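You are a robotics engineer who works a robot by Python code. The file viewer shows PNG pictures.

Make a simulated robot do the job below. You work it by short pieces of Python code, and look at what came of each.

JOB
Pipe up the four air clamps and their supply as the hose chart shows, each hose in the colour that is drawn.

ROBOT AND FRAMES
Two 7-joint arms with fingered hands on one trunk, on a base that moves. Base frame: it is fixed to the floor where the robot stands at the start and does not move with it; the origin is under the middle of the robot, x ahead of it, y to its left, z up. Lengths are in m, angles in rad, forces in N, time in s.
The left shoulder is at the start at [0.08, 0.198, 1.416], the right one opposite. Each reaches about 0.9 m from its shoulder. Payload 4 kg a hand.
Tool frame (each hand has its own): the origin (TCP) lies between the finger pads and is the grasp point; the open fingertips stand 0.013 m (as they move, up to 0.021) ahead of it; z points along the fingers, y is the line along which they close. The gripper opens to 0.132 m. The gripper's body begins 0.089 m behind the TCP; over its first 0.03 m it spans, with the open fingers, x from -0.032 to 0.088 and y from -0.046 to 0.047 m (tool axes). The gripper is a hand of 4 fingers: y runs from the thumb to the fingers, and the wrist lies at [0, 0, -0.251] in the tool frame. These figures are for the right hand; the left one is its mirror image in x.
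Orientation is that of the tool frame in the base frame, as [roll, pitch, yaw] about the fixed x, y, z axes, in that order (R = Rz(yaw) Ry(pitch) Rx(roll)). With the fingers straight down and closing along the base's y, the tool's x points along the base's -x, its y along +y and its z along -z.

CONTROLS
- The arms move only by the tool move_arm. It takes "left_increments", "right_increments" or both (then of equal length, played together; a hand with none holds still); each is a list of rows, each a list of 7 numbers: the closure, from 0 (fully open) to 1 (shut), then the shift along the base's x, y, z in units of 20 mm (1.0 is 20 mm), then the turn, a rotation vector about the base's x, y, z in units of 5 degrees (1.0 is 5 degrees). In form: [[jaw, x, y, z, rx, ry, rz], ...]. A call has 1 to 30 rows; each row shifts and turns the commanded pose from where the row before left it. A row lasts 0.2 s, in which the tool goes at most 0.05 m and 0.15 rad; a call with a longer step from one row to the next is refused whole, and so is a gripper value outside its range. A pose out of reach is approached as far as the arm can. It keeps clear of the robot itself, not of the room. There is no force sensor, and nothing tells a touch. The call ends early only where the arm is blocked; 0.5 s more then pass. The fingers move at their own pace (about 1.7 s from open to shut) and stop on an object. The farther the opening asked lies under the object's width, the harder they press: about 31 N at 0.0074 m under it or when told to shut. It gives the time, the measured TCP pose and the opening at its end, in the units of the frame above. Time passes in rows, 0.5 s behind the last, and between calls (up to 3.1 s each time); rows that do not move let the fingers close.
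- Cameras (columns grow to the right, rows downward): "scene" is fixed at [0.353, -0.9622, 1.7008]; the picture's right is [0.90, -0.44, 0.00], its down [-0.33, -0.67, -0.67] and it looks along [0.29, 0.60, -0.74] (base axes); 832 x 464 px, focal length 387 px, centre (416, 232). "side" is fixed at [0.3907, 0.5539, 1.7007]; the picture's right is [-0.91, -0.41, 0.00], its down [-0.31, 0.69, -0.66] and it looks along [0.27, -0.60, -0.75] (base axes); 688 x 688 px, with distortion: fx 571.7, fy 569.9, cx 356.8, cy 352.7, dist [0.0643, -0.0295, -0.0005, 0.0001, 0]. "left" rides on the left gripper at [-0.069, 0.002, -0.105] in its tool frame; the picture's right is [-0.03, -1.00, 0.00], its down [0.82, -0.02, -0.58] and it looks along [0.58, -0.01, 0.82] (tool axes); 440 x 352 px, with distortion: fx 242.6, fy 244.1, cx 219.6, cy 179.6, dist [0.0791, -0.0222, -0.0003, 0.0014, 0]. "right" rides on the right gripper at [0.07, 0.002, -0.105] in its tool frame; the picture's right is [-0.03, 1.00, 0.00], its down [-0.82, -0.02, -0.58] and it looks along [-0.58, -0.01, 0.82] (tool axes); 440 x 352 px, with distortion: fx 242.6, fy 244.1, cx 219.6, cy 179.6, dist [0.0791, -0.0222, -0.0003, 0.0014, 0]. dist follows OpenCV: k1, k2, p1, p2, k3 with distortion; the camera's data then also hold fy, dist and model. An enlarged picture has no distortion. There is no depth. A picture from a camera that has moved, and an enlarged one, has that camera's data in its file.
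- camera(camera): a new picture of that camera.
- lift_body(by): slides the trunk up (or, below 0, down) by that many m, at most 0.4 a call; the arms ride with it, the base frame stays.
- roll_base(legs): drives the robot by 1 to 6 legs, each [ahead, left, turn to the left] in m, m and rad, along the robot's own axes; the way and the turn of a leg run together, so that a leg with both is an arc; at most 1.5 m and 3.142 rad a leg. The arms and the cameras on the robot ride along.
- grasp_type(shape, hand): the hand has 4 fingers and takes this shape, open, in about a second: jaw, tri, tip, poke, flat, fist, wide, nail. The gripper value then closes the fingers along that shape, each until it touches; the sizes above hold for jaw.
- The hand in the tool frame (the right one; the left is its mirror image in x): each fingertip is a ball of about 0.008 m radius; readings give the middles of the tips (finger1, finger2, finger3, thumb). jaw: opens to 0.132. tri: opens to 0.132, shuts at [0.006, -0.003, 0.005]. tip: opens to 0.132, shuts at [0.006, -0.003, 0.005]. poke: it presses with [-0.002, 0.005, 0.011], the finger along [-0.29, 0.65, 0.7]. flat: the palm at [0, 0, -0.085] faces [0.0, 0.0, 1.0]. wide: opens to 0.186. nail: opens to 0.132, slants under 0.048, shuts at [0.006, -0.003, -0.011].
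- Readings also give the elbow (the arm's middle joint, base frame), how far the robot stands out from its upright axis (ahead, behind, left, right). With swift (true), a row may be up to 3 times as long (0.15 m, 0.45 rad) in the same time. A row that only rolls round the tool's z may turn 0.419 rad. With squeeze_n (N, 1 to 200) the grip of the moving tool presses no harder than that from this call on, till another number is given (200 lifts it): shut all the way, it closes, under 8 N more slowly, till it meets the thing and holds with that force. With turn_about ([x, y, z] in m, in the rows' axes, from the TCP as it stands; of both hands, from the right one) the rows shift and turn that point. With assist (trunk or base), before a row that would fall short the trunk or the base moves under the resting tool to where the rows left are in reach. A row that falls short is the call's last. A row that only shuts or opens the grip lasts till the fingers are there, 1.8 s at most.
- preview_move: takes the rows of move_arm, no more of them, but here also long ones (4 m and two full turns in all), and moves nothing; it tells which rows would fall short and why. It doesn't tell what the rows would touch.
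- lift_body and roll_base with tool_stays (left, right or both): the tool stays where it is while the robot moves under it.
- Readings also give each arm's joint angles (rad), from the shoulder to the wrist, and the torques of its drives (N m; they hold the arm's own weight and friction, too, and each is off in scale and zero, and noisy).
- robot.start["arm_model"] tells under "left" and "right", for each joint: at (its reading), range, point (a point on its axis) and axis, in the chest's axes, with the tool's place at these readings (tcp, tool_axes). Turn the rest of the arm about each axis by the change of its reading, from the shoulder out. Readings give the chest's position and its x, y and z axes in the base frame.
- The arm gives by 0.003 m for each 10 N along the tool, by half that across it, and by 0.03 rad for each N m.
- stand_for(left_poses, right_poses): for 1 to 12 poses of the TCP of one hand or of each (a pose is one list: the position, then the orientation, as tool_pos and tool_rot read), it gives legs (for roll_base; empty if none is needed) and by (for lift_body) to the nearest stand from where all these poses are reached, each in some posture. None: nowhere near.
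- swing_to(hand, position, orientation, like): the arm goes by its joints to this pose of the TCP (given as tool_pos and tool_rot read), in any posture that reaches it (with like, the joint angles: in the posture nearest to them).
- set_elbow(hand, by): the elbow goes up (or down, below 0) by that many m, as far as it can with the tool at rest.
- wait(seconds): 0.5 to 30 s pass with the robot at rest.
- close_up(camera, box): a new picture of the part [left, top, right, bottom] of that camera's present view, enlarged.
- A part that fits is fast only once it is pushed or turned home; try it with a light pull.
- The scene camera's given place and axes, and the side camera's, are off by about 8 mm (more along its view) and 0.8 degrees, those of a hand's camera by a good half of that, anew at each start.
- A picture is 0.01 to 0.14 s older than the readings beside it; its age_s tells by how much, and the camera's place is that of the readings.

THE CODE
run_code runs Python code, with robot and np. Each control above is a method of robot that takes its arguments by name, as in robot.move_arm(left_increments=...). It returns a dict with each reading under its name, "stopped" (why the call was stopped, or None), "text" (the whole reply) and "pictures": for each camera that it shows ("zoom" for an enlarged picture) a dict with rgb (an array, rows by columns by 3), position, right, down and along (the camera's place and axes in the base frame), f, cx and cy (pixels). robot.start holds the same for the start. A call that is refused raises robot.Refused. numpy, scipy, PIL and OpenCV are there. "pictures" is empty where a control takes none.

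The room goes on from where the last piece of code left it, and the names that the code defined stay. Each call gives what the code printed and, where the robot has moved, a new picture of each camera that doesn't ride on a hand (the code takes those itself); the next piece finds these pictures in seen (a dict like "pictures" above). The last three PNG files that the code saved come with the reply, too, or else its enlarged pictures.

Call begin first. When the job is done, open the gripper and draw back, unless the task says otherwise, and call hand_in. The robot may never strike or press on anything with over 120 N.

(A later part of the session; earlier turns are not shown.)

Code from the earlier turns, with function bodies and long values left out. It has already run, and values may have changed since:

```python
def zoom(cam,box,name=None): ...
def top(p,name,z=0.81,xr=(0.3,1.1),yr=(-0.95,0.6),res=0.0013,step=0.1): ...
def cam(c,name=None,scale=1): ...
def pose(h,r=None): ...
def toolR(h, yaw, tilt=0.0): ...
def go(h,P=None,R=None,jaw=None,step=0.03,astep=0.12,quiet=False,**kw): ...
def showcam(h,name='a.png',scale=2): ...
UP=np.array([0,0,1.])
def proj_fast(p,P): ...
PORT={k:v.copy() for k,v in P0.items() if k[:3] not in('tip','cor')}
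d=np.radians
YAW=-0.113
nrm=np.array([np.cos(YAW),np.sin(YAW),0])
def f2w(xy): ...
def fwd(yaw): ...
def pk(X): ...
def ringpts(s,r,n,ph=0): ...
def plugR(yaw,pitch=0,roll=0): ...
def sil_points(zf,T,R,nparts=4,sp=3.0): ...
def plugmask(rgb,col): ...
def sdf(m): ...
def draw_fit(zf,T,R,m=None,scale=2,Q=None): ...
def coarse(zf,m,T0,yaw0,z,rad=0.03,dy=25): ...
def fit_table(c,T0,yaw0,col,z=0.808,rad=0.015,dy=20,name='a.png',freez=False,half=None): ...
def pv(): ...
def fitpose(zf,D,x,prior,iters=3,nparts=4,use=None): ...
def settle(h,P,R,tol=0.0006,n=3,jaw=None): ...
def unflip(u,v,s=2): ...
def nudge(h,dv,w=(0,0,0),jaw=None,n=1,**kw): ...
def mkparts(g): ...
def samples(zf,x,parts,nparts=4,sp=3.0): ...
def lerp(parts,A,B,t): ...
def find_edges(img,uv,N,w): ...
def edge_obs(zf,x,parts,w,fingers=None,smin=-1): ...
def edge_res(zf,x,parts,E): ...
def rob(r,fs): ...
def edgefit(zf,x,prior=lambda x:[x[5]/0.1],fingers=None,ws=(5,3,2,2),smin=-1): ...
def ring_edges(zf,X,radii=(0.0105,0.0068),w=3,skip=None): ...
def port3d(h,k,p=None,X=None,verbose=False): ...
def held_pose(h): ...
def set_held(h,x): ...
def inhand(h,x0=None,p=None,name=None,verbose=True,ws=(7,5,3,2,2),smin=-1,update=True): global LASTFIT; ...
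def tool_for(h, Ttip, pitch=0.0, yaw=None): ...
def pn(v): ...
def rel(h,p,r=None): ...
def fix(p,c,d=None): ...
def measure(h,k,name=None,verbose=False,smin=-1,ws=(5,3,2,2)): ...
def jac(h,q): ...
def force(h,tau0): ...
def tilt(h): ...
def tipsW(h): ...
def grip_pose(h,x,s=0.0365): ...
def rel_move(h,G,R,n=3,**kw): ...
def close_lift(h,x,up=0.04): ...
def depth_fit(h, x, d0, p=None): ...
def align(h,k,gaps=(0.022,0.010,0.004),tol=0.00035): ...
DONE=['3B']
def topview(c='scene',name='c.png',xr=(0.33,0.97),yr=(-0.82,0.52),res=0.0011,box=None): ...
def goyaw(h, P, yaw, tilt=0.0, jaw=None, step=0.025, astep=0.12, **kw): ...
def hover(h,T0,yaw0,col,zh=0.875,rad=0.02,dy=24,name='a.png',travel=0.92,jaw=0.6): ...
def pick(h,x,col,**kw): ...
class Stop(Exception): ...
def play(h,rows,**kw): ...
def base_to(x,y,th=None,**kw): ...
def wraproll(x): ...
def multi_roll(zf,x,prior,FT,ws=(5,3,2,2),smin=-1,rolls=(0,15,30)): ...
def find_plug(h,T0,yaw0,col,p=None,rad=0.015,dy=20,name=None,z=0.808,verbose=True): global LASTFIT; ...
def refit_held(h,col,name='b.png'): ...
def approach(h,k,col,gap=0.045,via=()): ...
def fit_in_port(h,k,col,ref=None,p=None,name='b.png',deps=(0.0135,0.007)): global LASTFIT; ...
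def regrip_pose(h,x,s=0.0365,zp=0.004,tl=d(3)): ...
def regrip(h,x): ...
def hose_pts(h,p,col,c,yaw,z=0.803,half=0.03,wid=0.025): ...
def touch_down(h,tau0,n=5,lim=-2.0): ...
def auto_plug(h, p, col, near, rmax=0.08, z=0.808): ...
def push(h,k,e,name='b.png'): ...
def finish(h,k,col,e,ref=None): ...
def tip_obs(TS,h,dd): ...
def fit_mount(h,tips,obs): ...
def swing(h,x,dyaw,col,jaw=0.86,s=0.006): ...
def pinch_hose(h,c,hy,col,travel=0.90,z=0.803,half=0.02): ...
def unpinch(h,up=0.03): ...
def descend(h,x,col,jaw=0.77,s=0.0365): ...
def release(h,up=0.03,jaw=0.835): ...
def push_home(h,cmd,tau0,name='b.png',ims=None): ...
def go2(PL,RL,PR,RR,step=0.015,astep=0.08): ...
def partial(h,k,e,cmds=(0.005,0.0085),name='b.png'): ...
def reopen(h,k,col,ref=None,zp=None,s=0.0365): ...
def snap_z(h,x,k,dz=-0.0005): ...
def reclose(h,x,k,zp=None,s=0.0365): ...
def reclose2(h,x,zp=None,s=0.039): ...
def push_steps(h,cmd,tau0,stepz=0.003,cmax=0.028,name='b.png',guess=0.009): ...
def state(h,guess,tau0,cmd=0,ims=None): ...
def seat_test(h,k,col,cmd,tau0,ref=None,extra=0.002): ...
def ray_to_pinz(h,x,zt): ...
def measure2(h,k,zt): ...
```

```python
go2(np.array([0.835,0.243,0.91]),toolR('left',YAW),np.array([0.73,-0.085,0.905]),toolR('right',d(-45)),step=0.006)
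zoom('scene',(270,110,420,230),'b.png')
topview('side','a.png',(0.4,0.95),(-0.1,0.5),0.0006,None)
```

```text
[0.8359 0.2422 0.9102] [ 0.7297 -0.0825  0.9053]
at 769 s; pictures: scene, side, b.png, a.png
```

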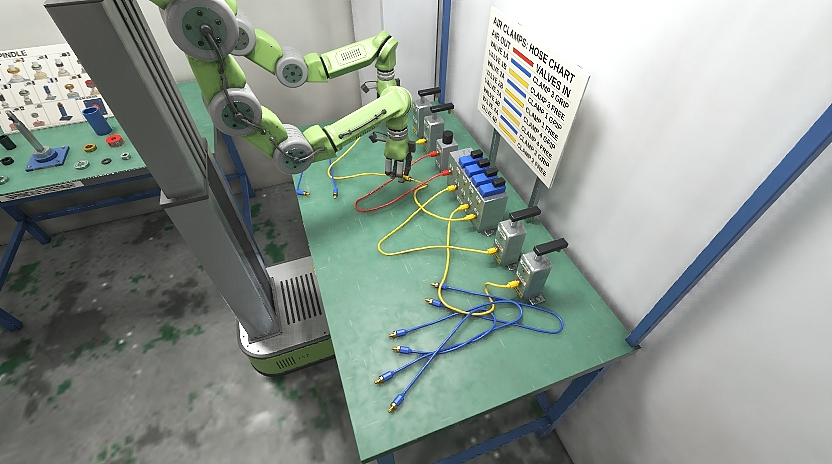

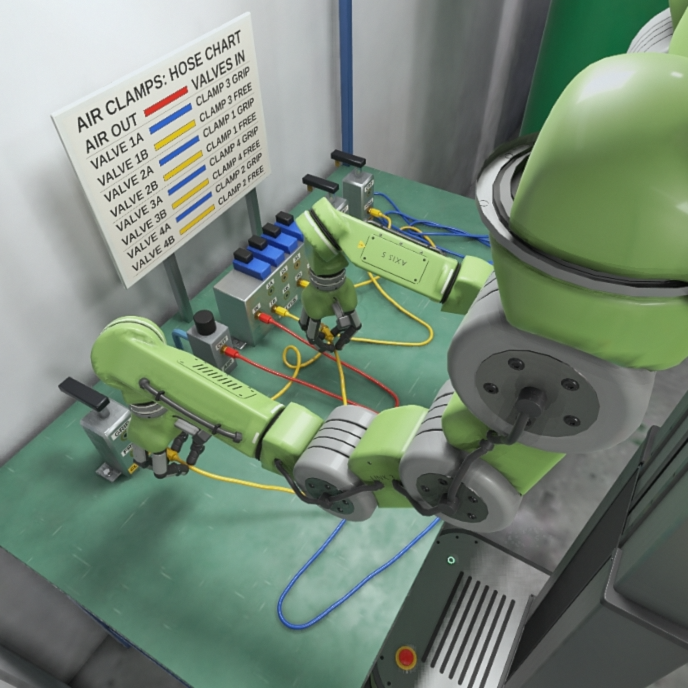

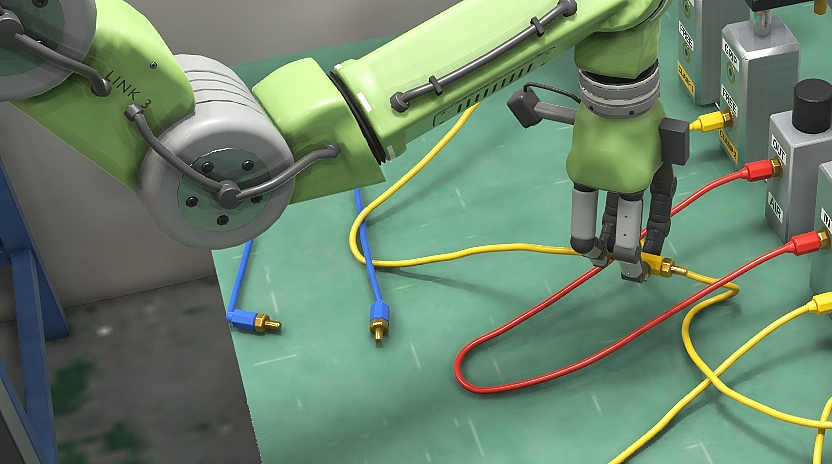

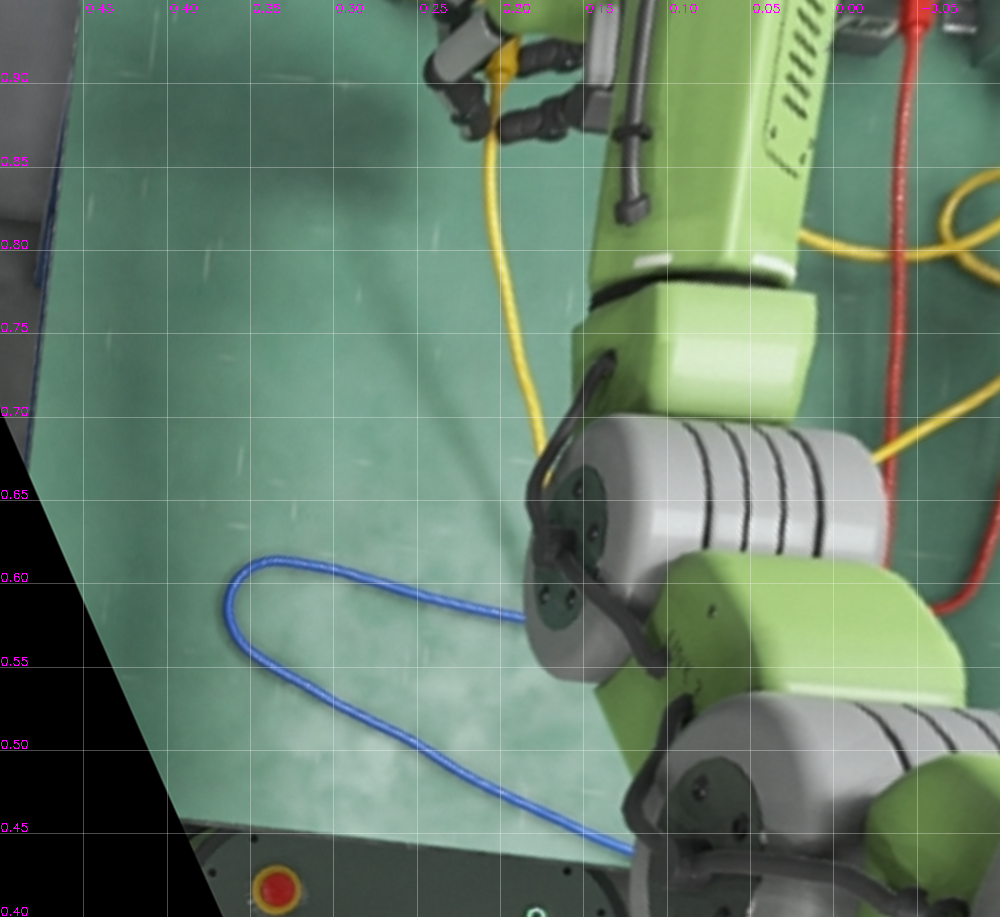

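```python
h='left'
go('right',np.array([0.72,-0.06,0.905]),toolR('right',d(-45)),step=0.008,quiet=True)
x,X,e=approach(h,'C1F','yellow');showcam(h)
```

```text
left at [0.848  0.2465 0.8553] err [ 0.4973  1.4297 -0.7791] rot err [-0.3126  0.0905 -0.1237] q [0.04, 0.283, 0.244, 1.047, 2.546, 1.878, 0.93]
plug ypr [-6.8  0.4 87.1] in tool tip [54.   0.6  7. ] pinch s 36.0 y 0.1 z 6.3 relpitch -1.0 med 0.19 n 126
C1F tip-port [-45.49  -1.45   2.74] yaw -0.3 pitch 0.4 | pinch s 36.0 y 0.1 z 6.3 med 0.20 n 126 | port [ 0.43  3.04 -2.7 ] [96, 96]
C1F tip-port [-22.44   0.19   0.1 ] yaw -0.3 pitch -0.2 | pinch s 35.5 y 0.1 z 5.7 med 0.22 n 125 | port [ 0.07  1.55 -2.18] [96, 96]
C1F tip-port [-9.87 -0.29 -0.38] yaw -0.3 pitch 0.1 | pinch s 35.7 y 0.1 z 6.0 med 0.13 n 125 | port [ 0.72  2.97 -2.32] [85, 95]
C1F tip-port [-3.77  0.16  0.15] yaw -0.3 pitch 0.3 | pinch s 35.8 y 0.1 z 6.1 med 0.12 n 125 | port [-0.6   1.85 -2.19] [82, 77]
at 776 s; pictures: scene, side, b.png, a.png
```

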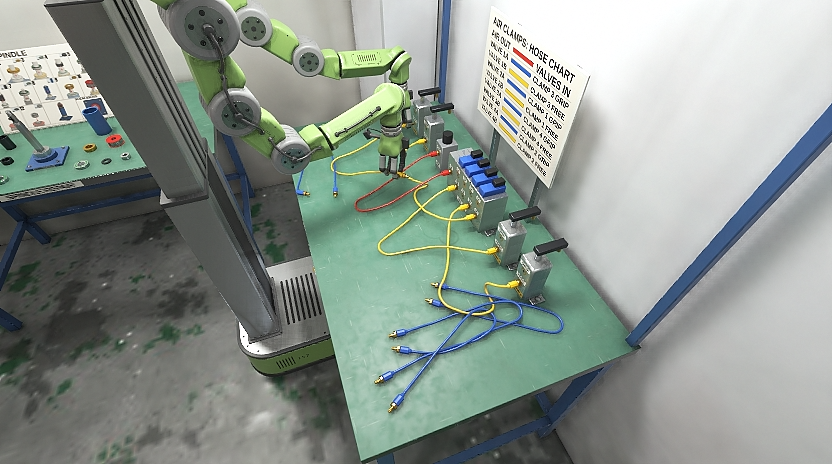

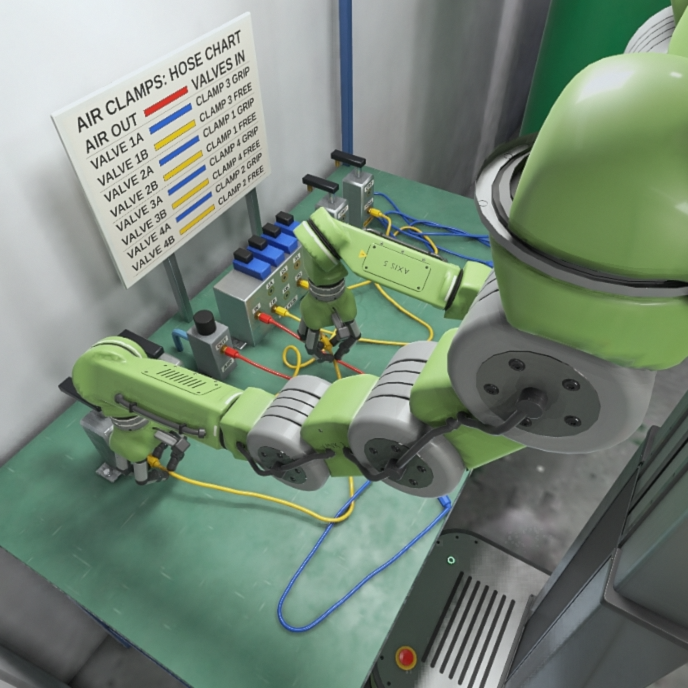

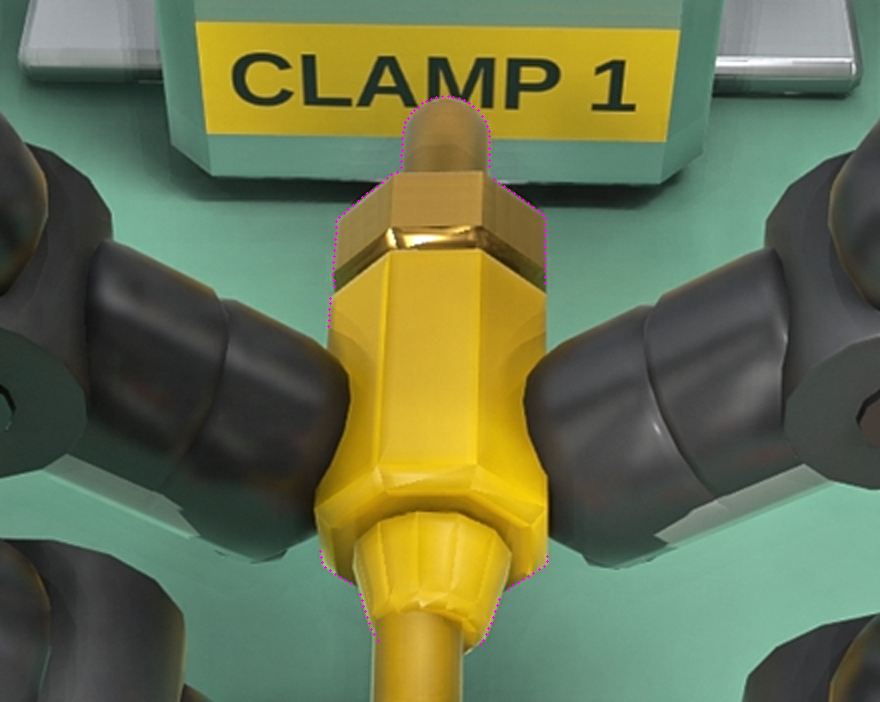

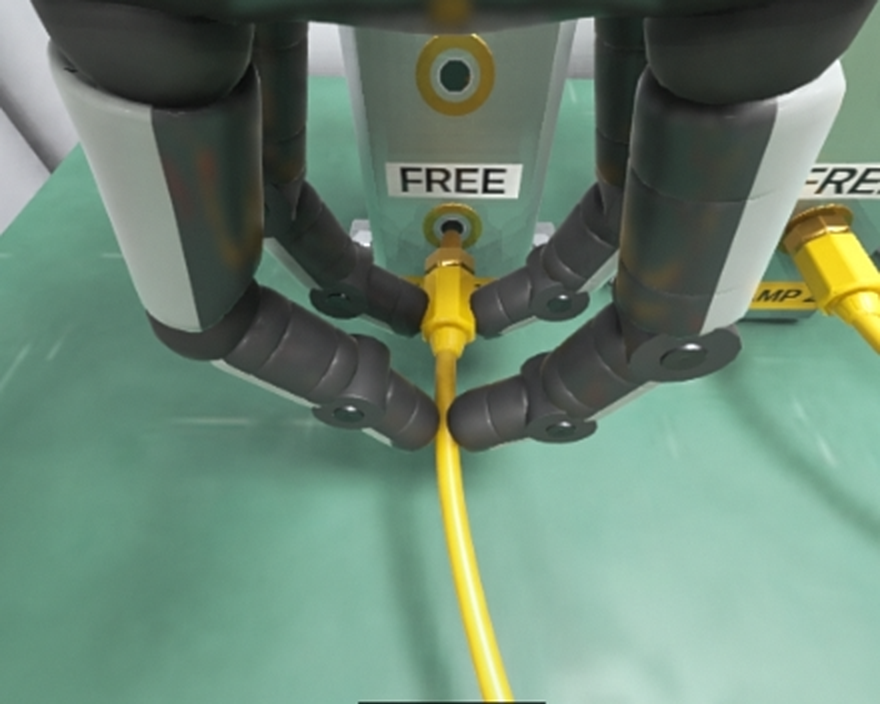

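```python
finish(h,'C1F','yellow',e,ref='C1G');print(DONE)
```

```text
cmd 5.0 depth 3.04 (sc 0.30) F [ 3.5 -0.6 -0.7] yaw 0.0 pitch 1.8 pinch s 35.6 z 5.9 med 0.09 n 94 
  cmd 16.5 depth 7.78 (sc 0.30) F [19.4 -1.  -5.8] yaw 0.1 pitch 2.8 pinch s 34.9 z 5.4 med 0.10 n 95 
  cmd 19.5 depth 8.09 (sc 0.30) F [25.8 -1.3 -8.4] yaw 0.1 pitch 3.3 pinch s 34.7 z 5.4 med 0.11 n 95 
  cmd 22.5 depth 8.29 (sc 0.30) F [29.8 -1.2 -9.3] yaw 0.3 pitch 3.8 pinch s 34.6 z 5.3 med 0.11 n 101 
  cmd 25.5 depth 8.85 (sc 0.30) F [ 37.6  -1.8 -12.7] yaw 0.3 pitch 4.0 pinch s 34.2 z 5.1 med 0.11 n 103 
  cmd 28.5 depth 13.01 (sc 0.30) F [ 36.9  -1.4 -13.9] yaw 0.2 pitch 1.3 pinch s 34.1 z 4.8 med 0.10 n 99 
  cmd 12.5 depth 13.24 (sc 0.30) F [-0.  -0.8  2. ] yaw 0.1 pitch 0.0 pinch s 35.3 z 5.5 med 0.13 n 93 
  cmd 10.5 depth 13.29 (sc 0.30) F [-7.3 -0.7  4.1] yaw -0.1 pitch -0.3 pinch s 35.6 z 5.6 med 0.12 n 93 
C1F in port [11.35 -0.34  1.84] yaw 0.3 pitch 1.6 roll -2.5 depth 14.16 sc 0.30 med 0.12 n 128
['3B', 'C4F', '1B', 'C3F', '4B', 'C2F', 'IN', 'OUT', 'C1F']
at 794 s; pictures: scene, side, b.png, c.png, a.png
```

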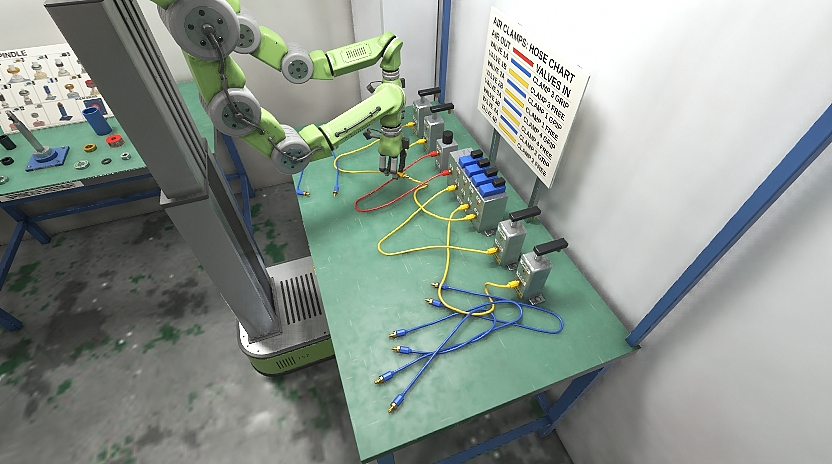

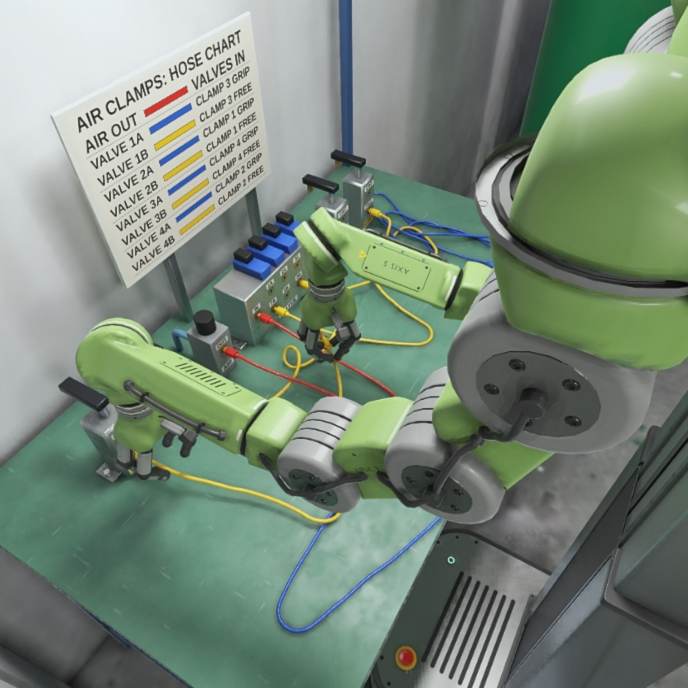

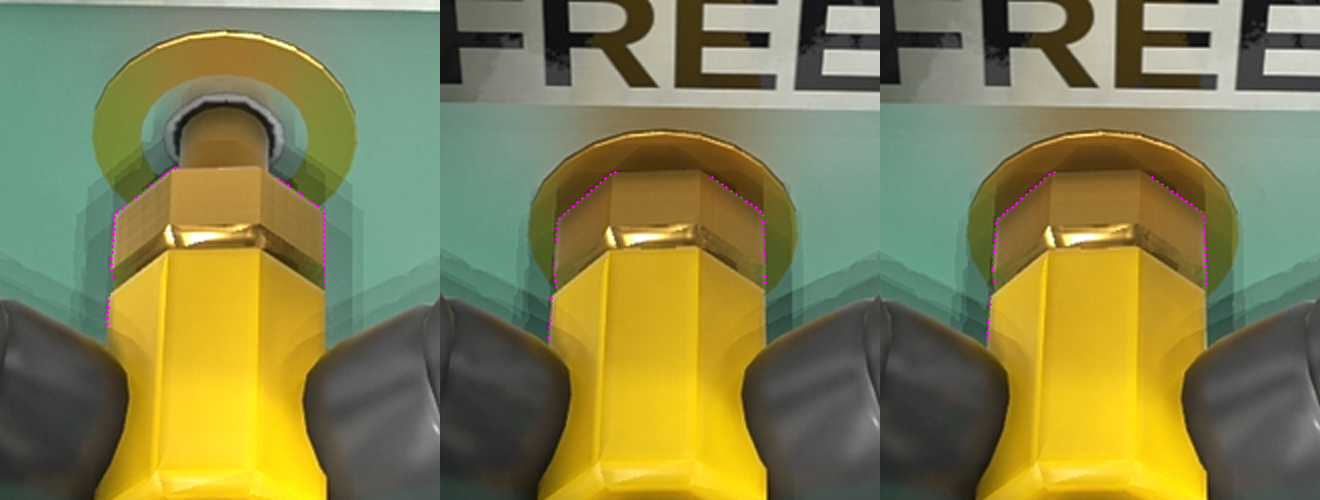

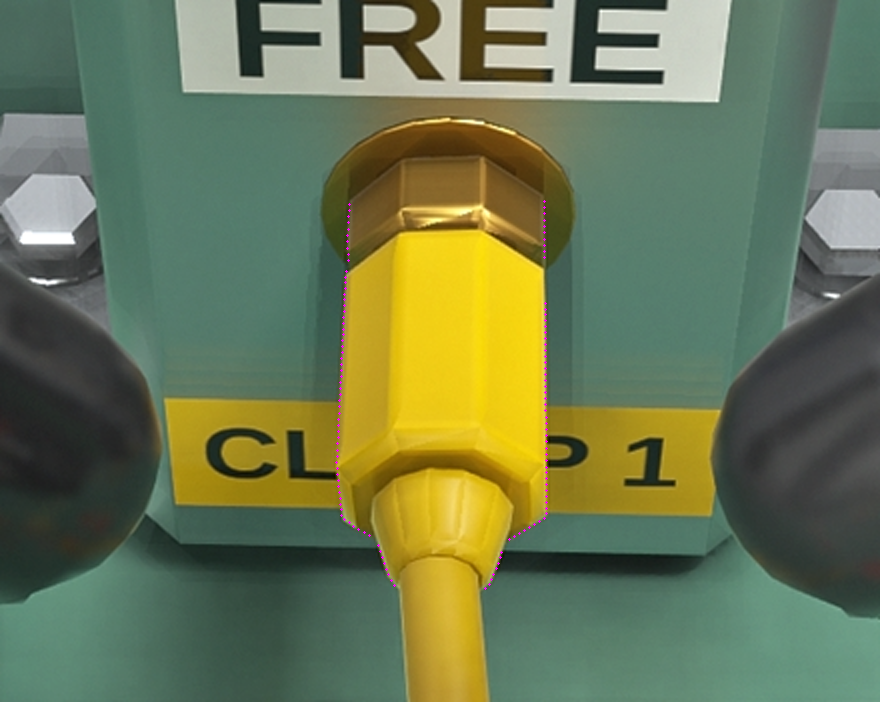

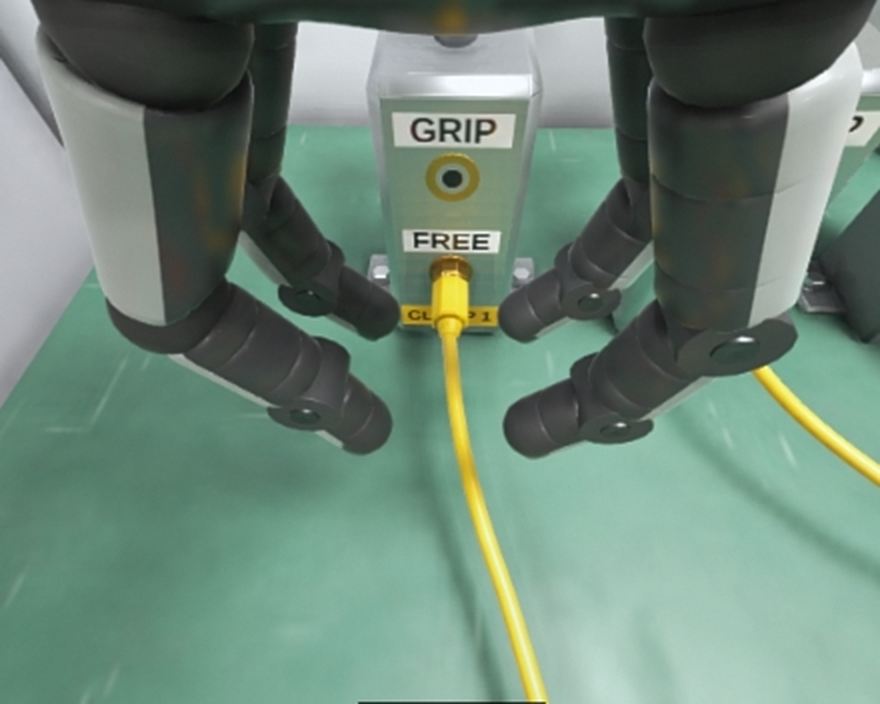

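```python
go('left',np.array([0.78,0.30,0.93]),toolR('left',YAW),jaw=0.76,quiet=True)
base_to(0.17,0.10,tool_stays='right')
goyaw('left',np.array([0.60,0.365,0.91]),d(-15),jaw=0.76)
showcam('left')
top(fix(cam('left'),'left'),'b.png',z=0.803,xr=(0.5,0.75),yr=(0.22,0.48),res=0.0003,step=0.02)
```

```text
base [0.1684, 0.1029, -0.105] L [0.6782, 0.3133, 0.9293] R [0.72, -0.0615, 0.9047]
left at [0.599  0.3638 0.9127] err [-1.  -1.2  2.7] rot err [-0.0475 -0.0466  0.2177] q [0.335, -0.326, 0.628, 1.524, 2.306, 2.299, 0.244]
at 799 s; pictures: scene, side, a.png, b.png
```

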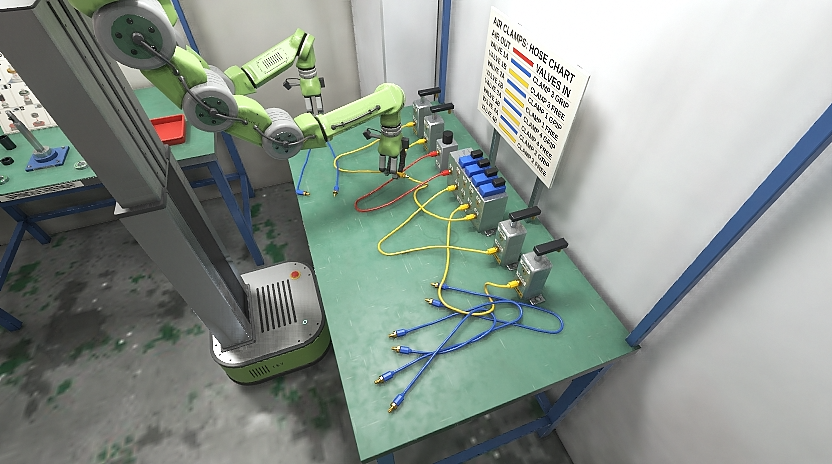

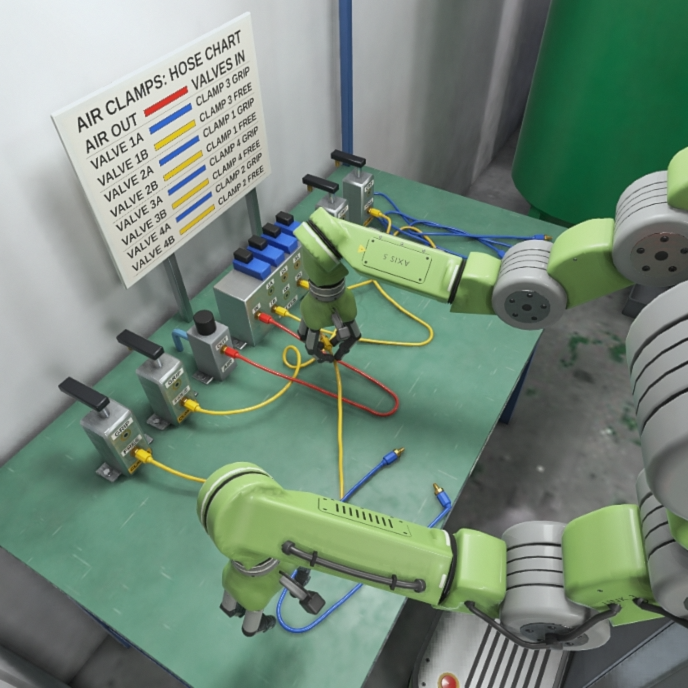

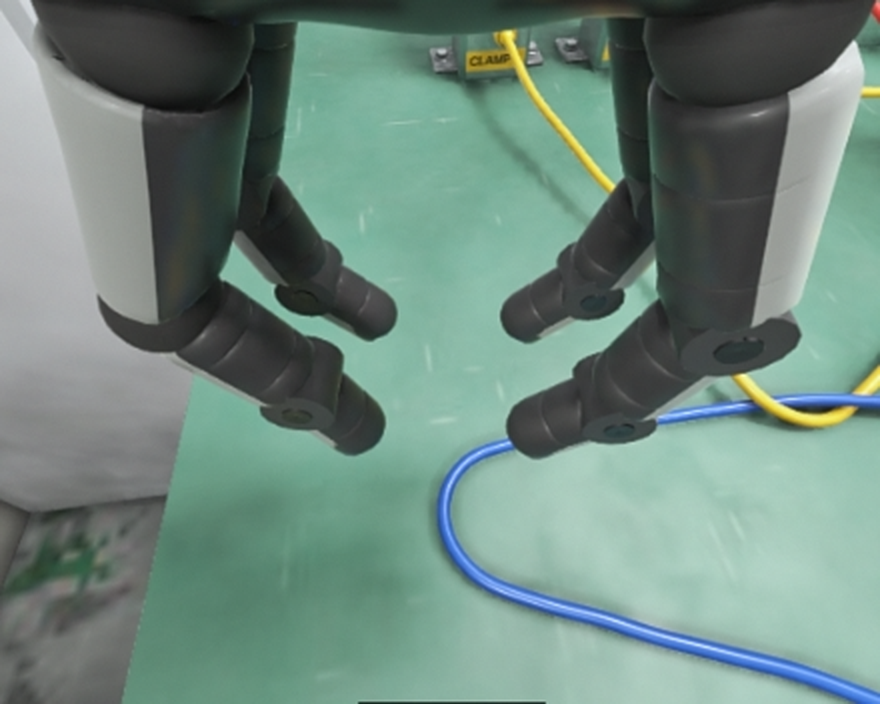

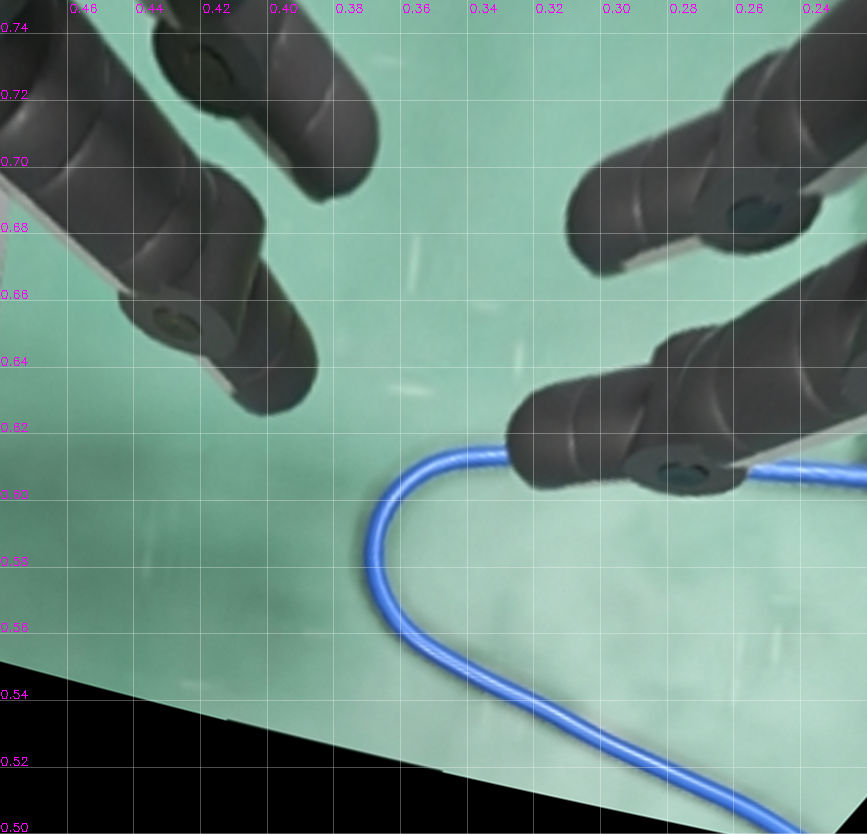

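```python
pinch_hose('left',np.array([0.538,0.316]),d(-116),'blue')
showcam('left')
```

```text
hose [0.5382 0.3159 0.803 ] -117.72579229211388 21
touch [-0.3 -0.9 -1.8] [0.536  0.317  0.8147]
[[-0.0182, 0.0071, 0.0059], [0.018, 0.0062, 0.0067], [0.0182, -0.0059, 0.0071], [-0.0182, -0.0051, 0.0065]]
at 810 s; pictures: scene, side, a.png
```

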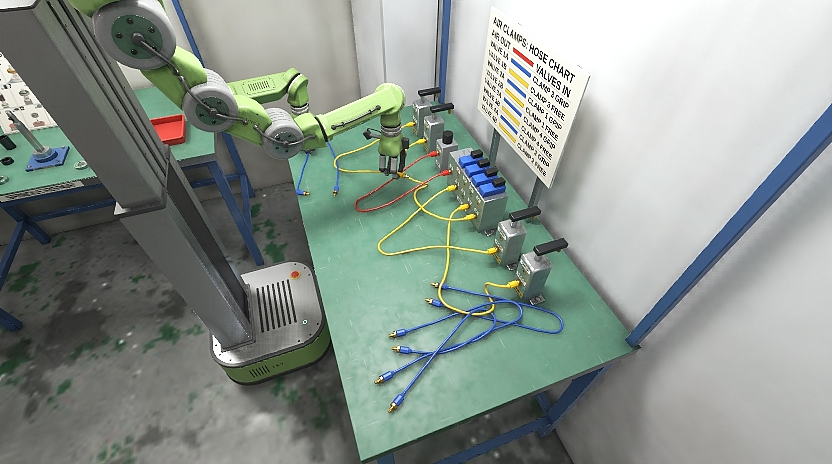

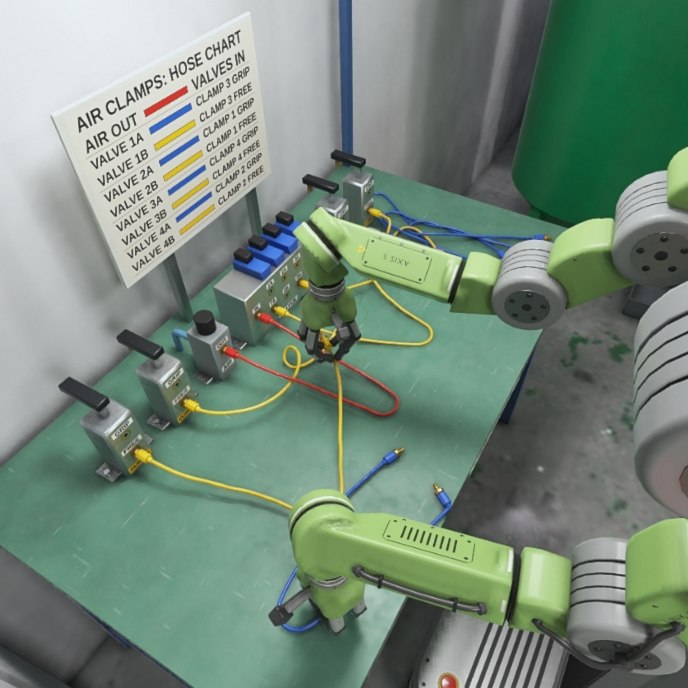

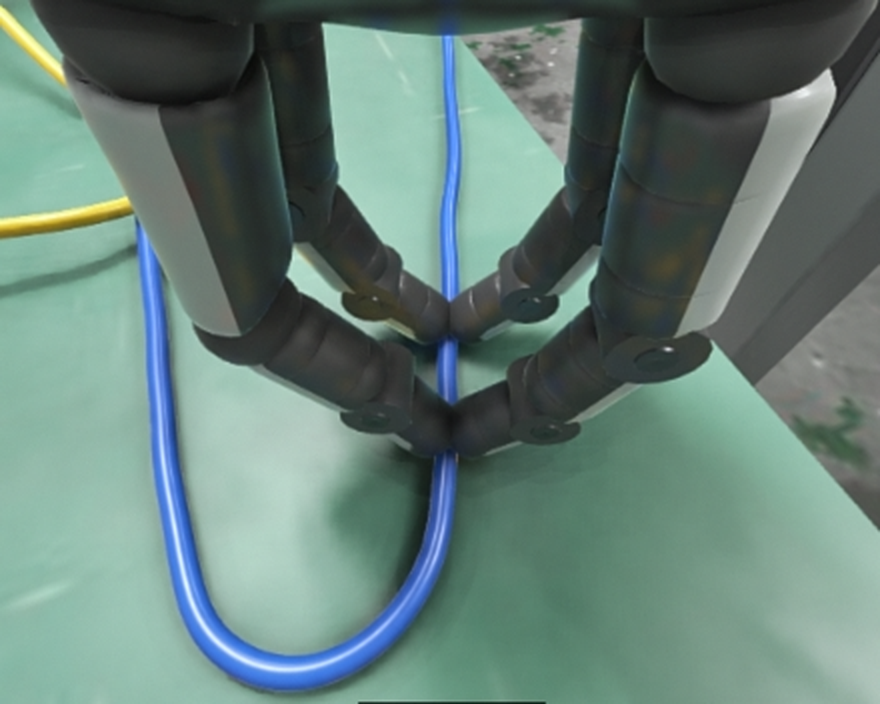

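```python
zc=pose('left')[0][2]
go('left',np.array([0.565,0.36,zc]),toolR('left',d(-110)),step=0.006,astep=0.03,quiet=True)
go('left',np.array([0.565,0.40,zc]),toolR('left',d(-100)),step=0.006,astep=0.03)
showcam('left')
topview('scene','b.png',(0.38,0.8),(-0.05,0.5),0.0006,(270,110,400,215))
```

```text
left at [0.5654 0.4018 0.8165] err [ 0.4  1.8 -0.9] rot err [0.1681 0.2959 0.1338] q [0.469, -0.356, 0.567, 1.312, 2.553, 1.848, -1.124]
at 815 s; pictures: scene, side, a.png, b.png
```

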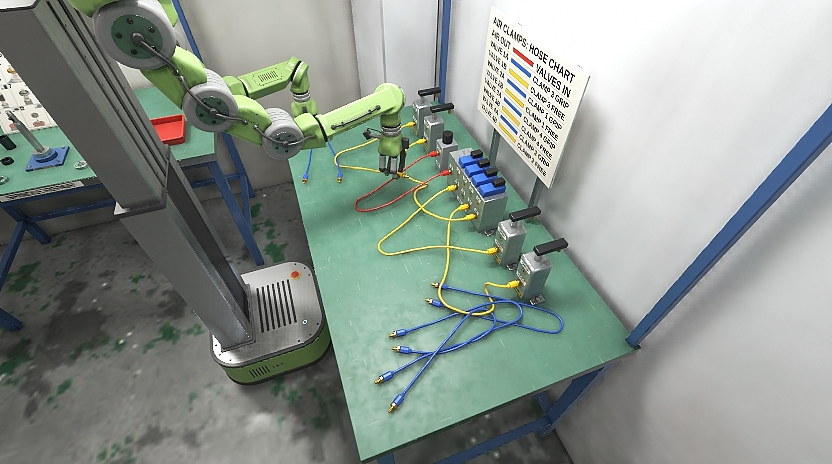

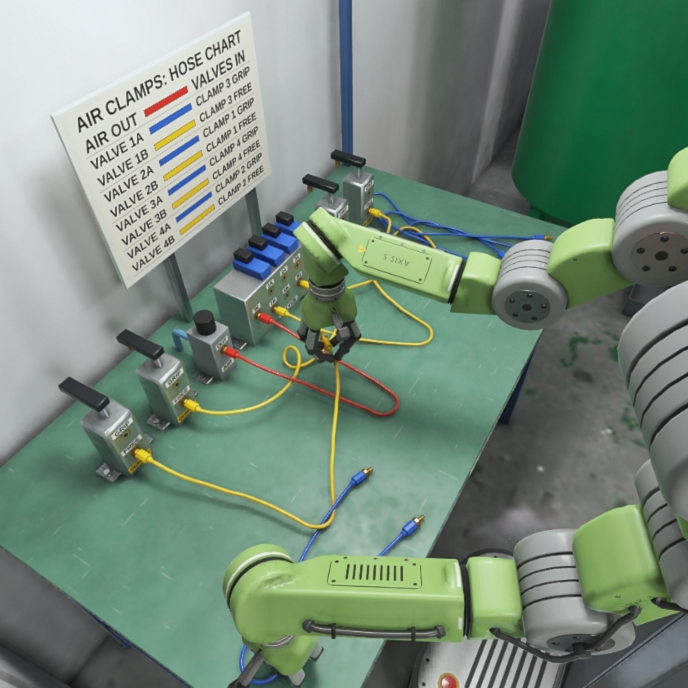

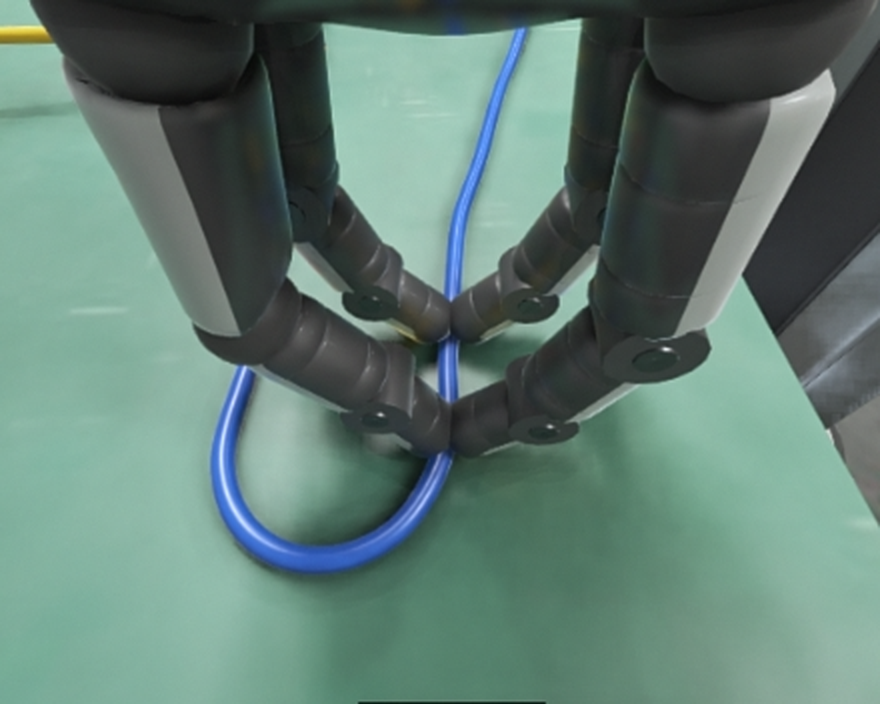

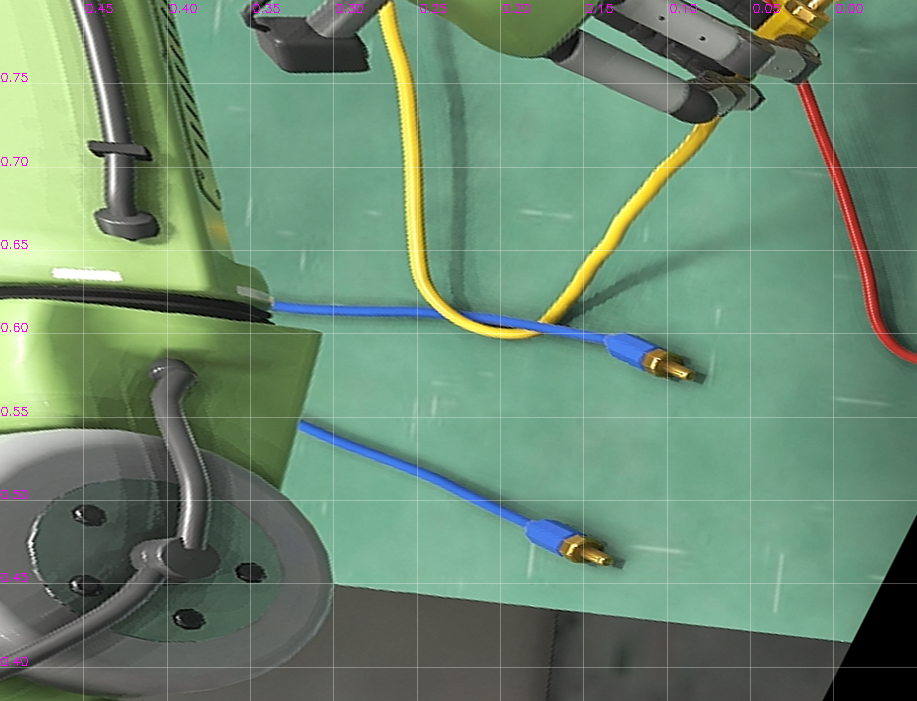

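```python
go('right',np.array([0.74,-0.22,0.905]),toolR('right',d(-45)),step=0.006)
topview('side','b.png',(0.38,0.95),(-0.25,0.5),0.0008,None)
```

```text
right at [ 0.7425 -0.2214  0.9071] err [ 2.5 -1.4  2.1] rot err [-0.2674  0.1856  0.2179] q [0.119, 0.525, 0.143, 0.96, 2.482, 1.993, 1.473]
at 823 s; pictures: scene, side, b.png
```

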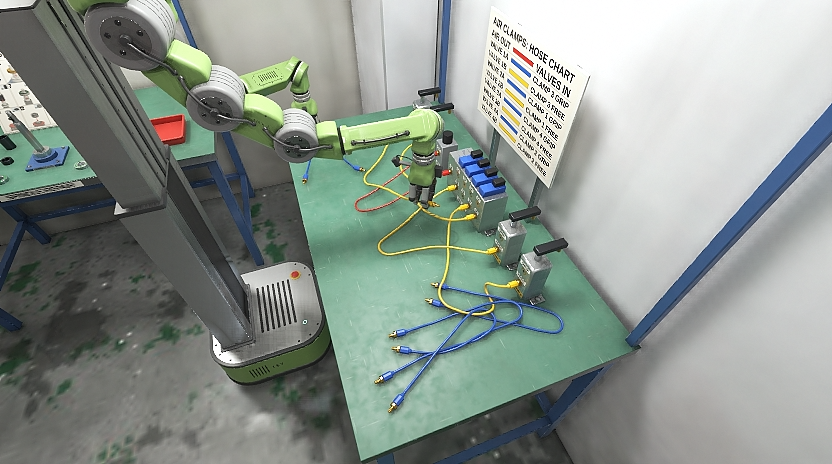

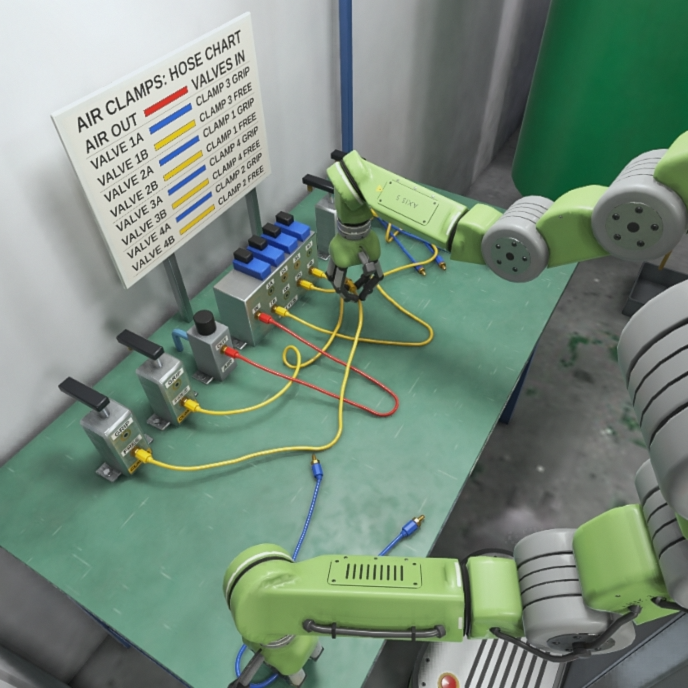

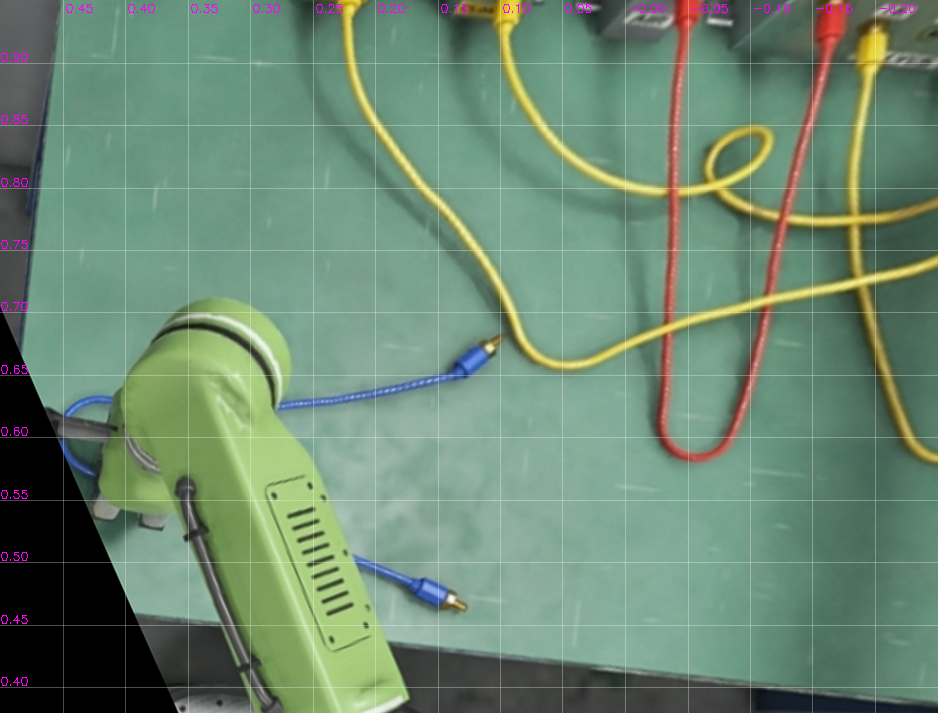

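```python
unpinch('left',up=0.05)
go('left',np.array([0.58,0.38,0.94]),toolR('left',d(-60)),jaw=0.6,quiet=True)
base_to(0.29,0.02,tool_stays='right')
h='right'
goyaw(h,np.array([0.78,-0.20,0.905]),YAW,step=0.01,astep=0.06)
x=refit_held(h,'yellow');showcam(h)
```

```text
base [0.2914, 0.0195, -0.104] L [0.7032, 0.2966, 0.9395] R [0.7411, -0.2213, 0.9078]
right at [ 0.7804 -0.1979  0.9082] err [0.4 2.1 3.2] rot err [-0.1038 -0.1033 -0.2632] q [-0.079, 0.086, 0.375, 1.321, 2.349, 2.225, 0.873]
plug ypr [-5.9 -2.1  2.1] in tool tip [-54.5  -0.    7.8] pinch s 36.5 y -0.5 z 6.4 relpitch -2.2 med 0.30 n 130
at 835 s; pictures: scene, side, b.png, a.png
```

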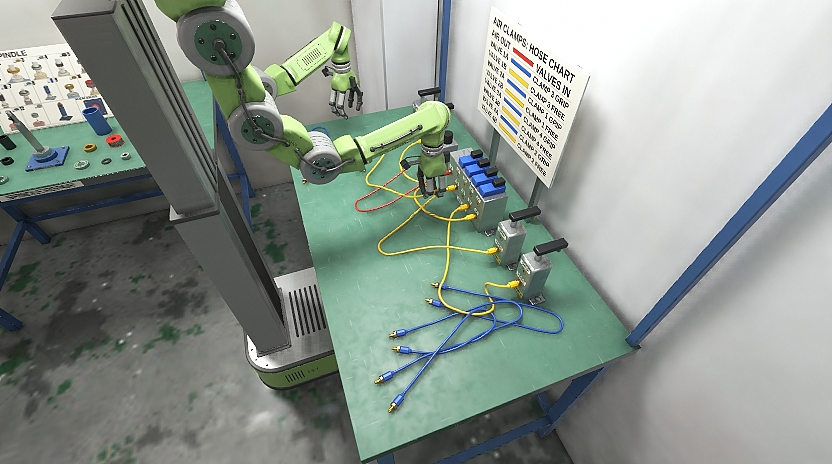

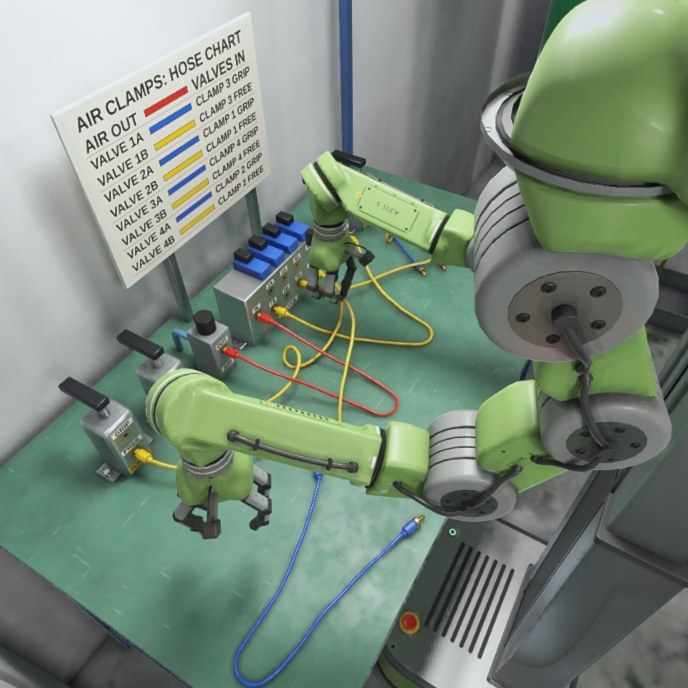

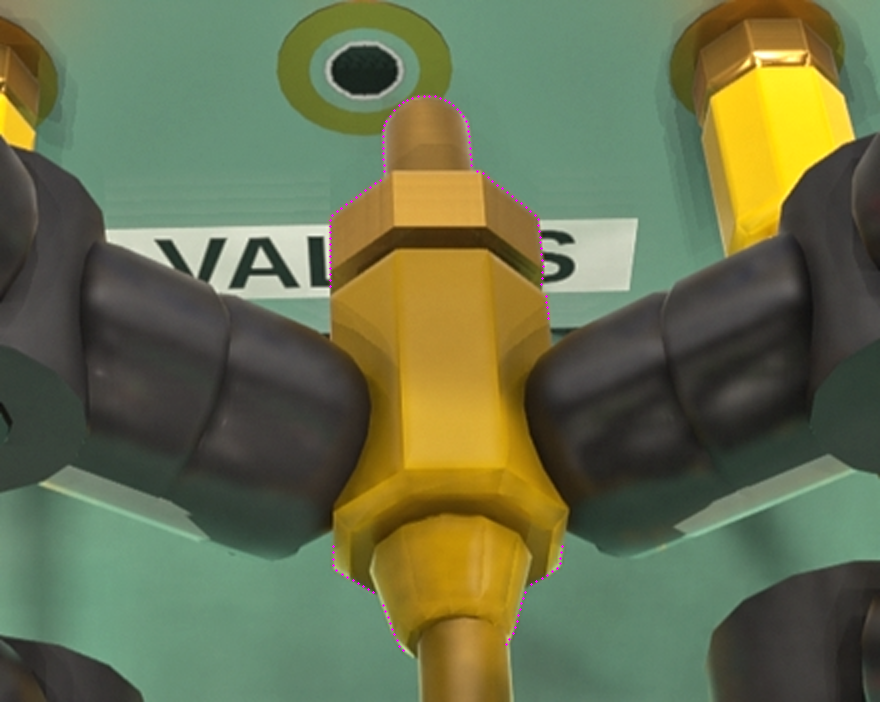

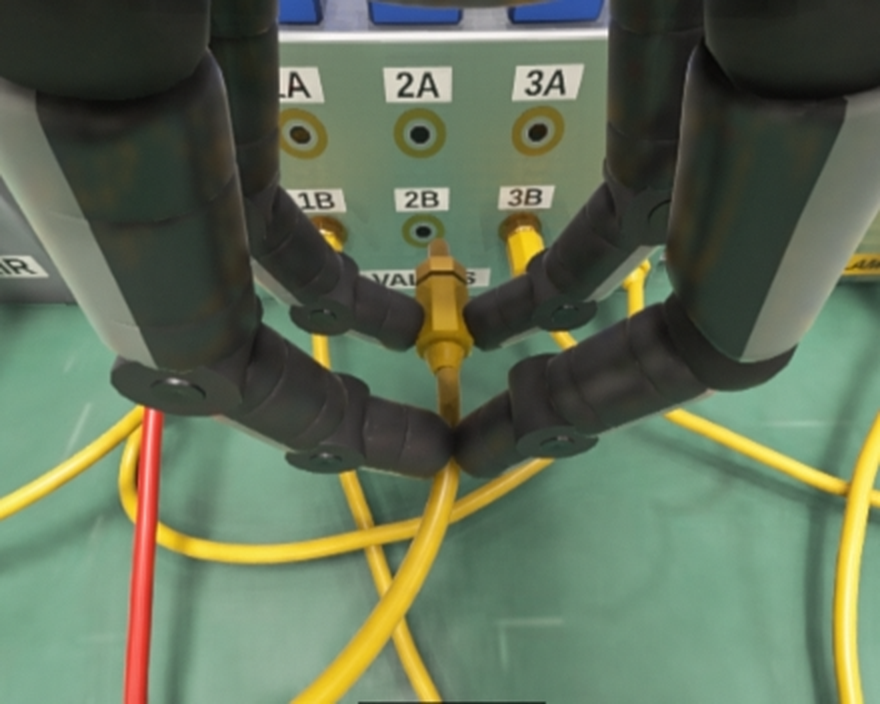

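```python
P1,R1=tool_for(h,PORT['2B']-0.035*nrm+0.02*UP);go(h,P1,R1,step=0.012,quiet=True)
x,X,e=approach(h,'2B','yellow',gap=0.03);showcam(h)
```

```text
right at [ 0.8113 -0.1982  0.8563] err [-0.5904 -0.6418  0.7604] rot err [ 0.085  -0.0536 -0.1981] q [-0.084, 0.229, 0.213, 1.169, 2.525, 1.906, 1.07]
plug ypr [-6.8 -0.7  1.7] in tool tip [-53.9  -0.1   7.4] pinch s 35.9 y -0.5 z 5.5 relpitch -3.0 med 0.21 n 128
2B tip-port [-30.37  -1.67   1.48] yaw -0.3 pitch -0.7 | pinch s 35.9 y -0.5 z 5.5 med 0.22 n 128 | port [-0.57  0.65 -0.51] [96, 96]
2B tip-port [-22.05  -0.52  -0.01] yaw -0.3 pitch -0.3 | pinch s 36.1 y -0.5 z 5.8 med 0.22 n 130 | port [ 0.33  0.63 -0.56] [96, 96]
2B tip-port [-10.02   0.79  -0.07] yaw -0.3 pitch -0.2 | pinch s 36.1 y -0.5 z 5.8 med 0.20 n 131 | port [-0.56  0.31 -0.39] [84, 96]
2B tip-port [-3.75  0.11 -0.09] yaw -0.3 pitch -0.1 | pinch s 36.2 y -0.5 z 5.9 med 0.16 n 130 | port [ 0.29 -0.45  0.84] [83, 76]
at 842 s; pictures: scene, side, b.png, a.png
```

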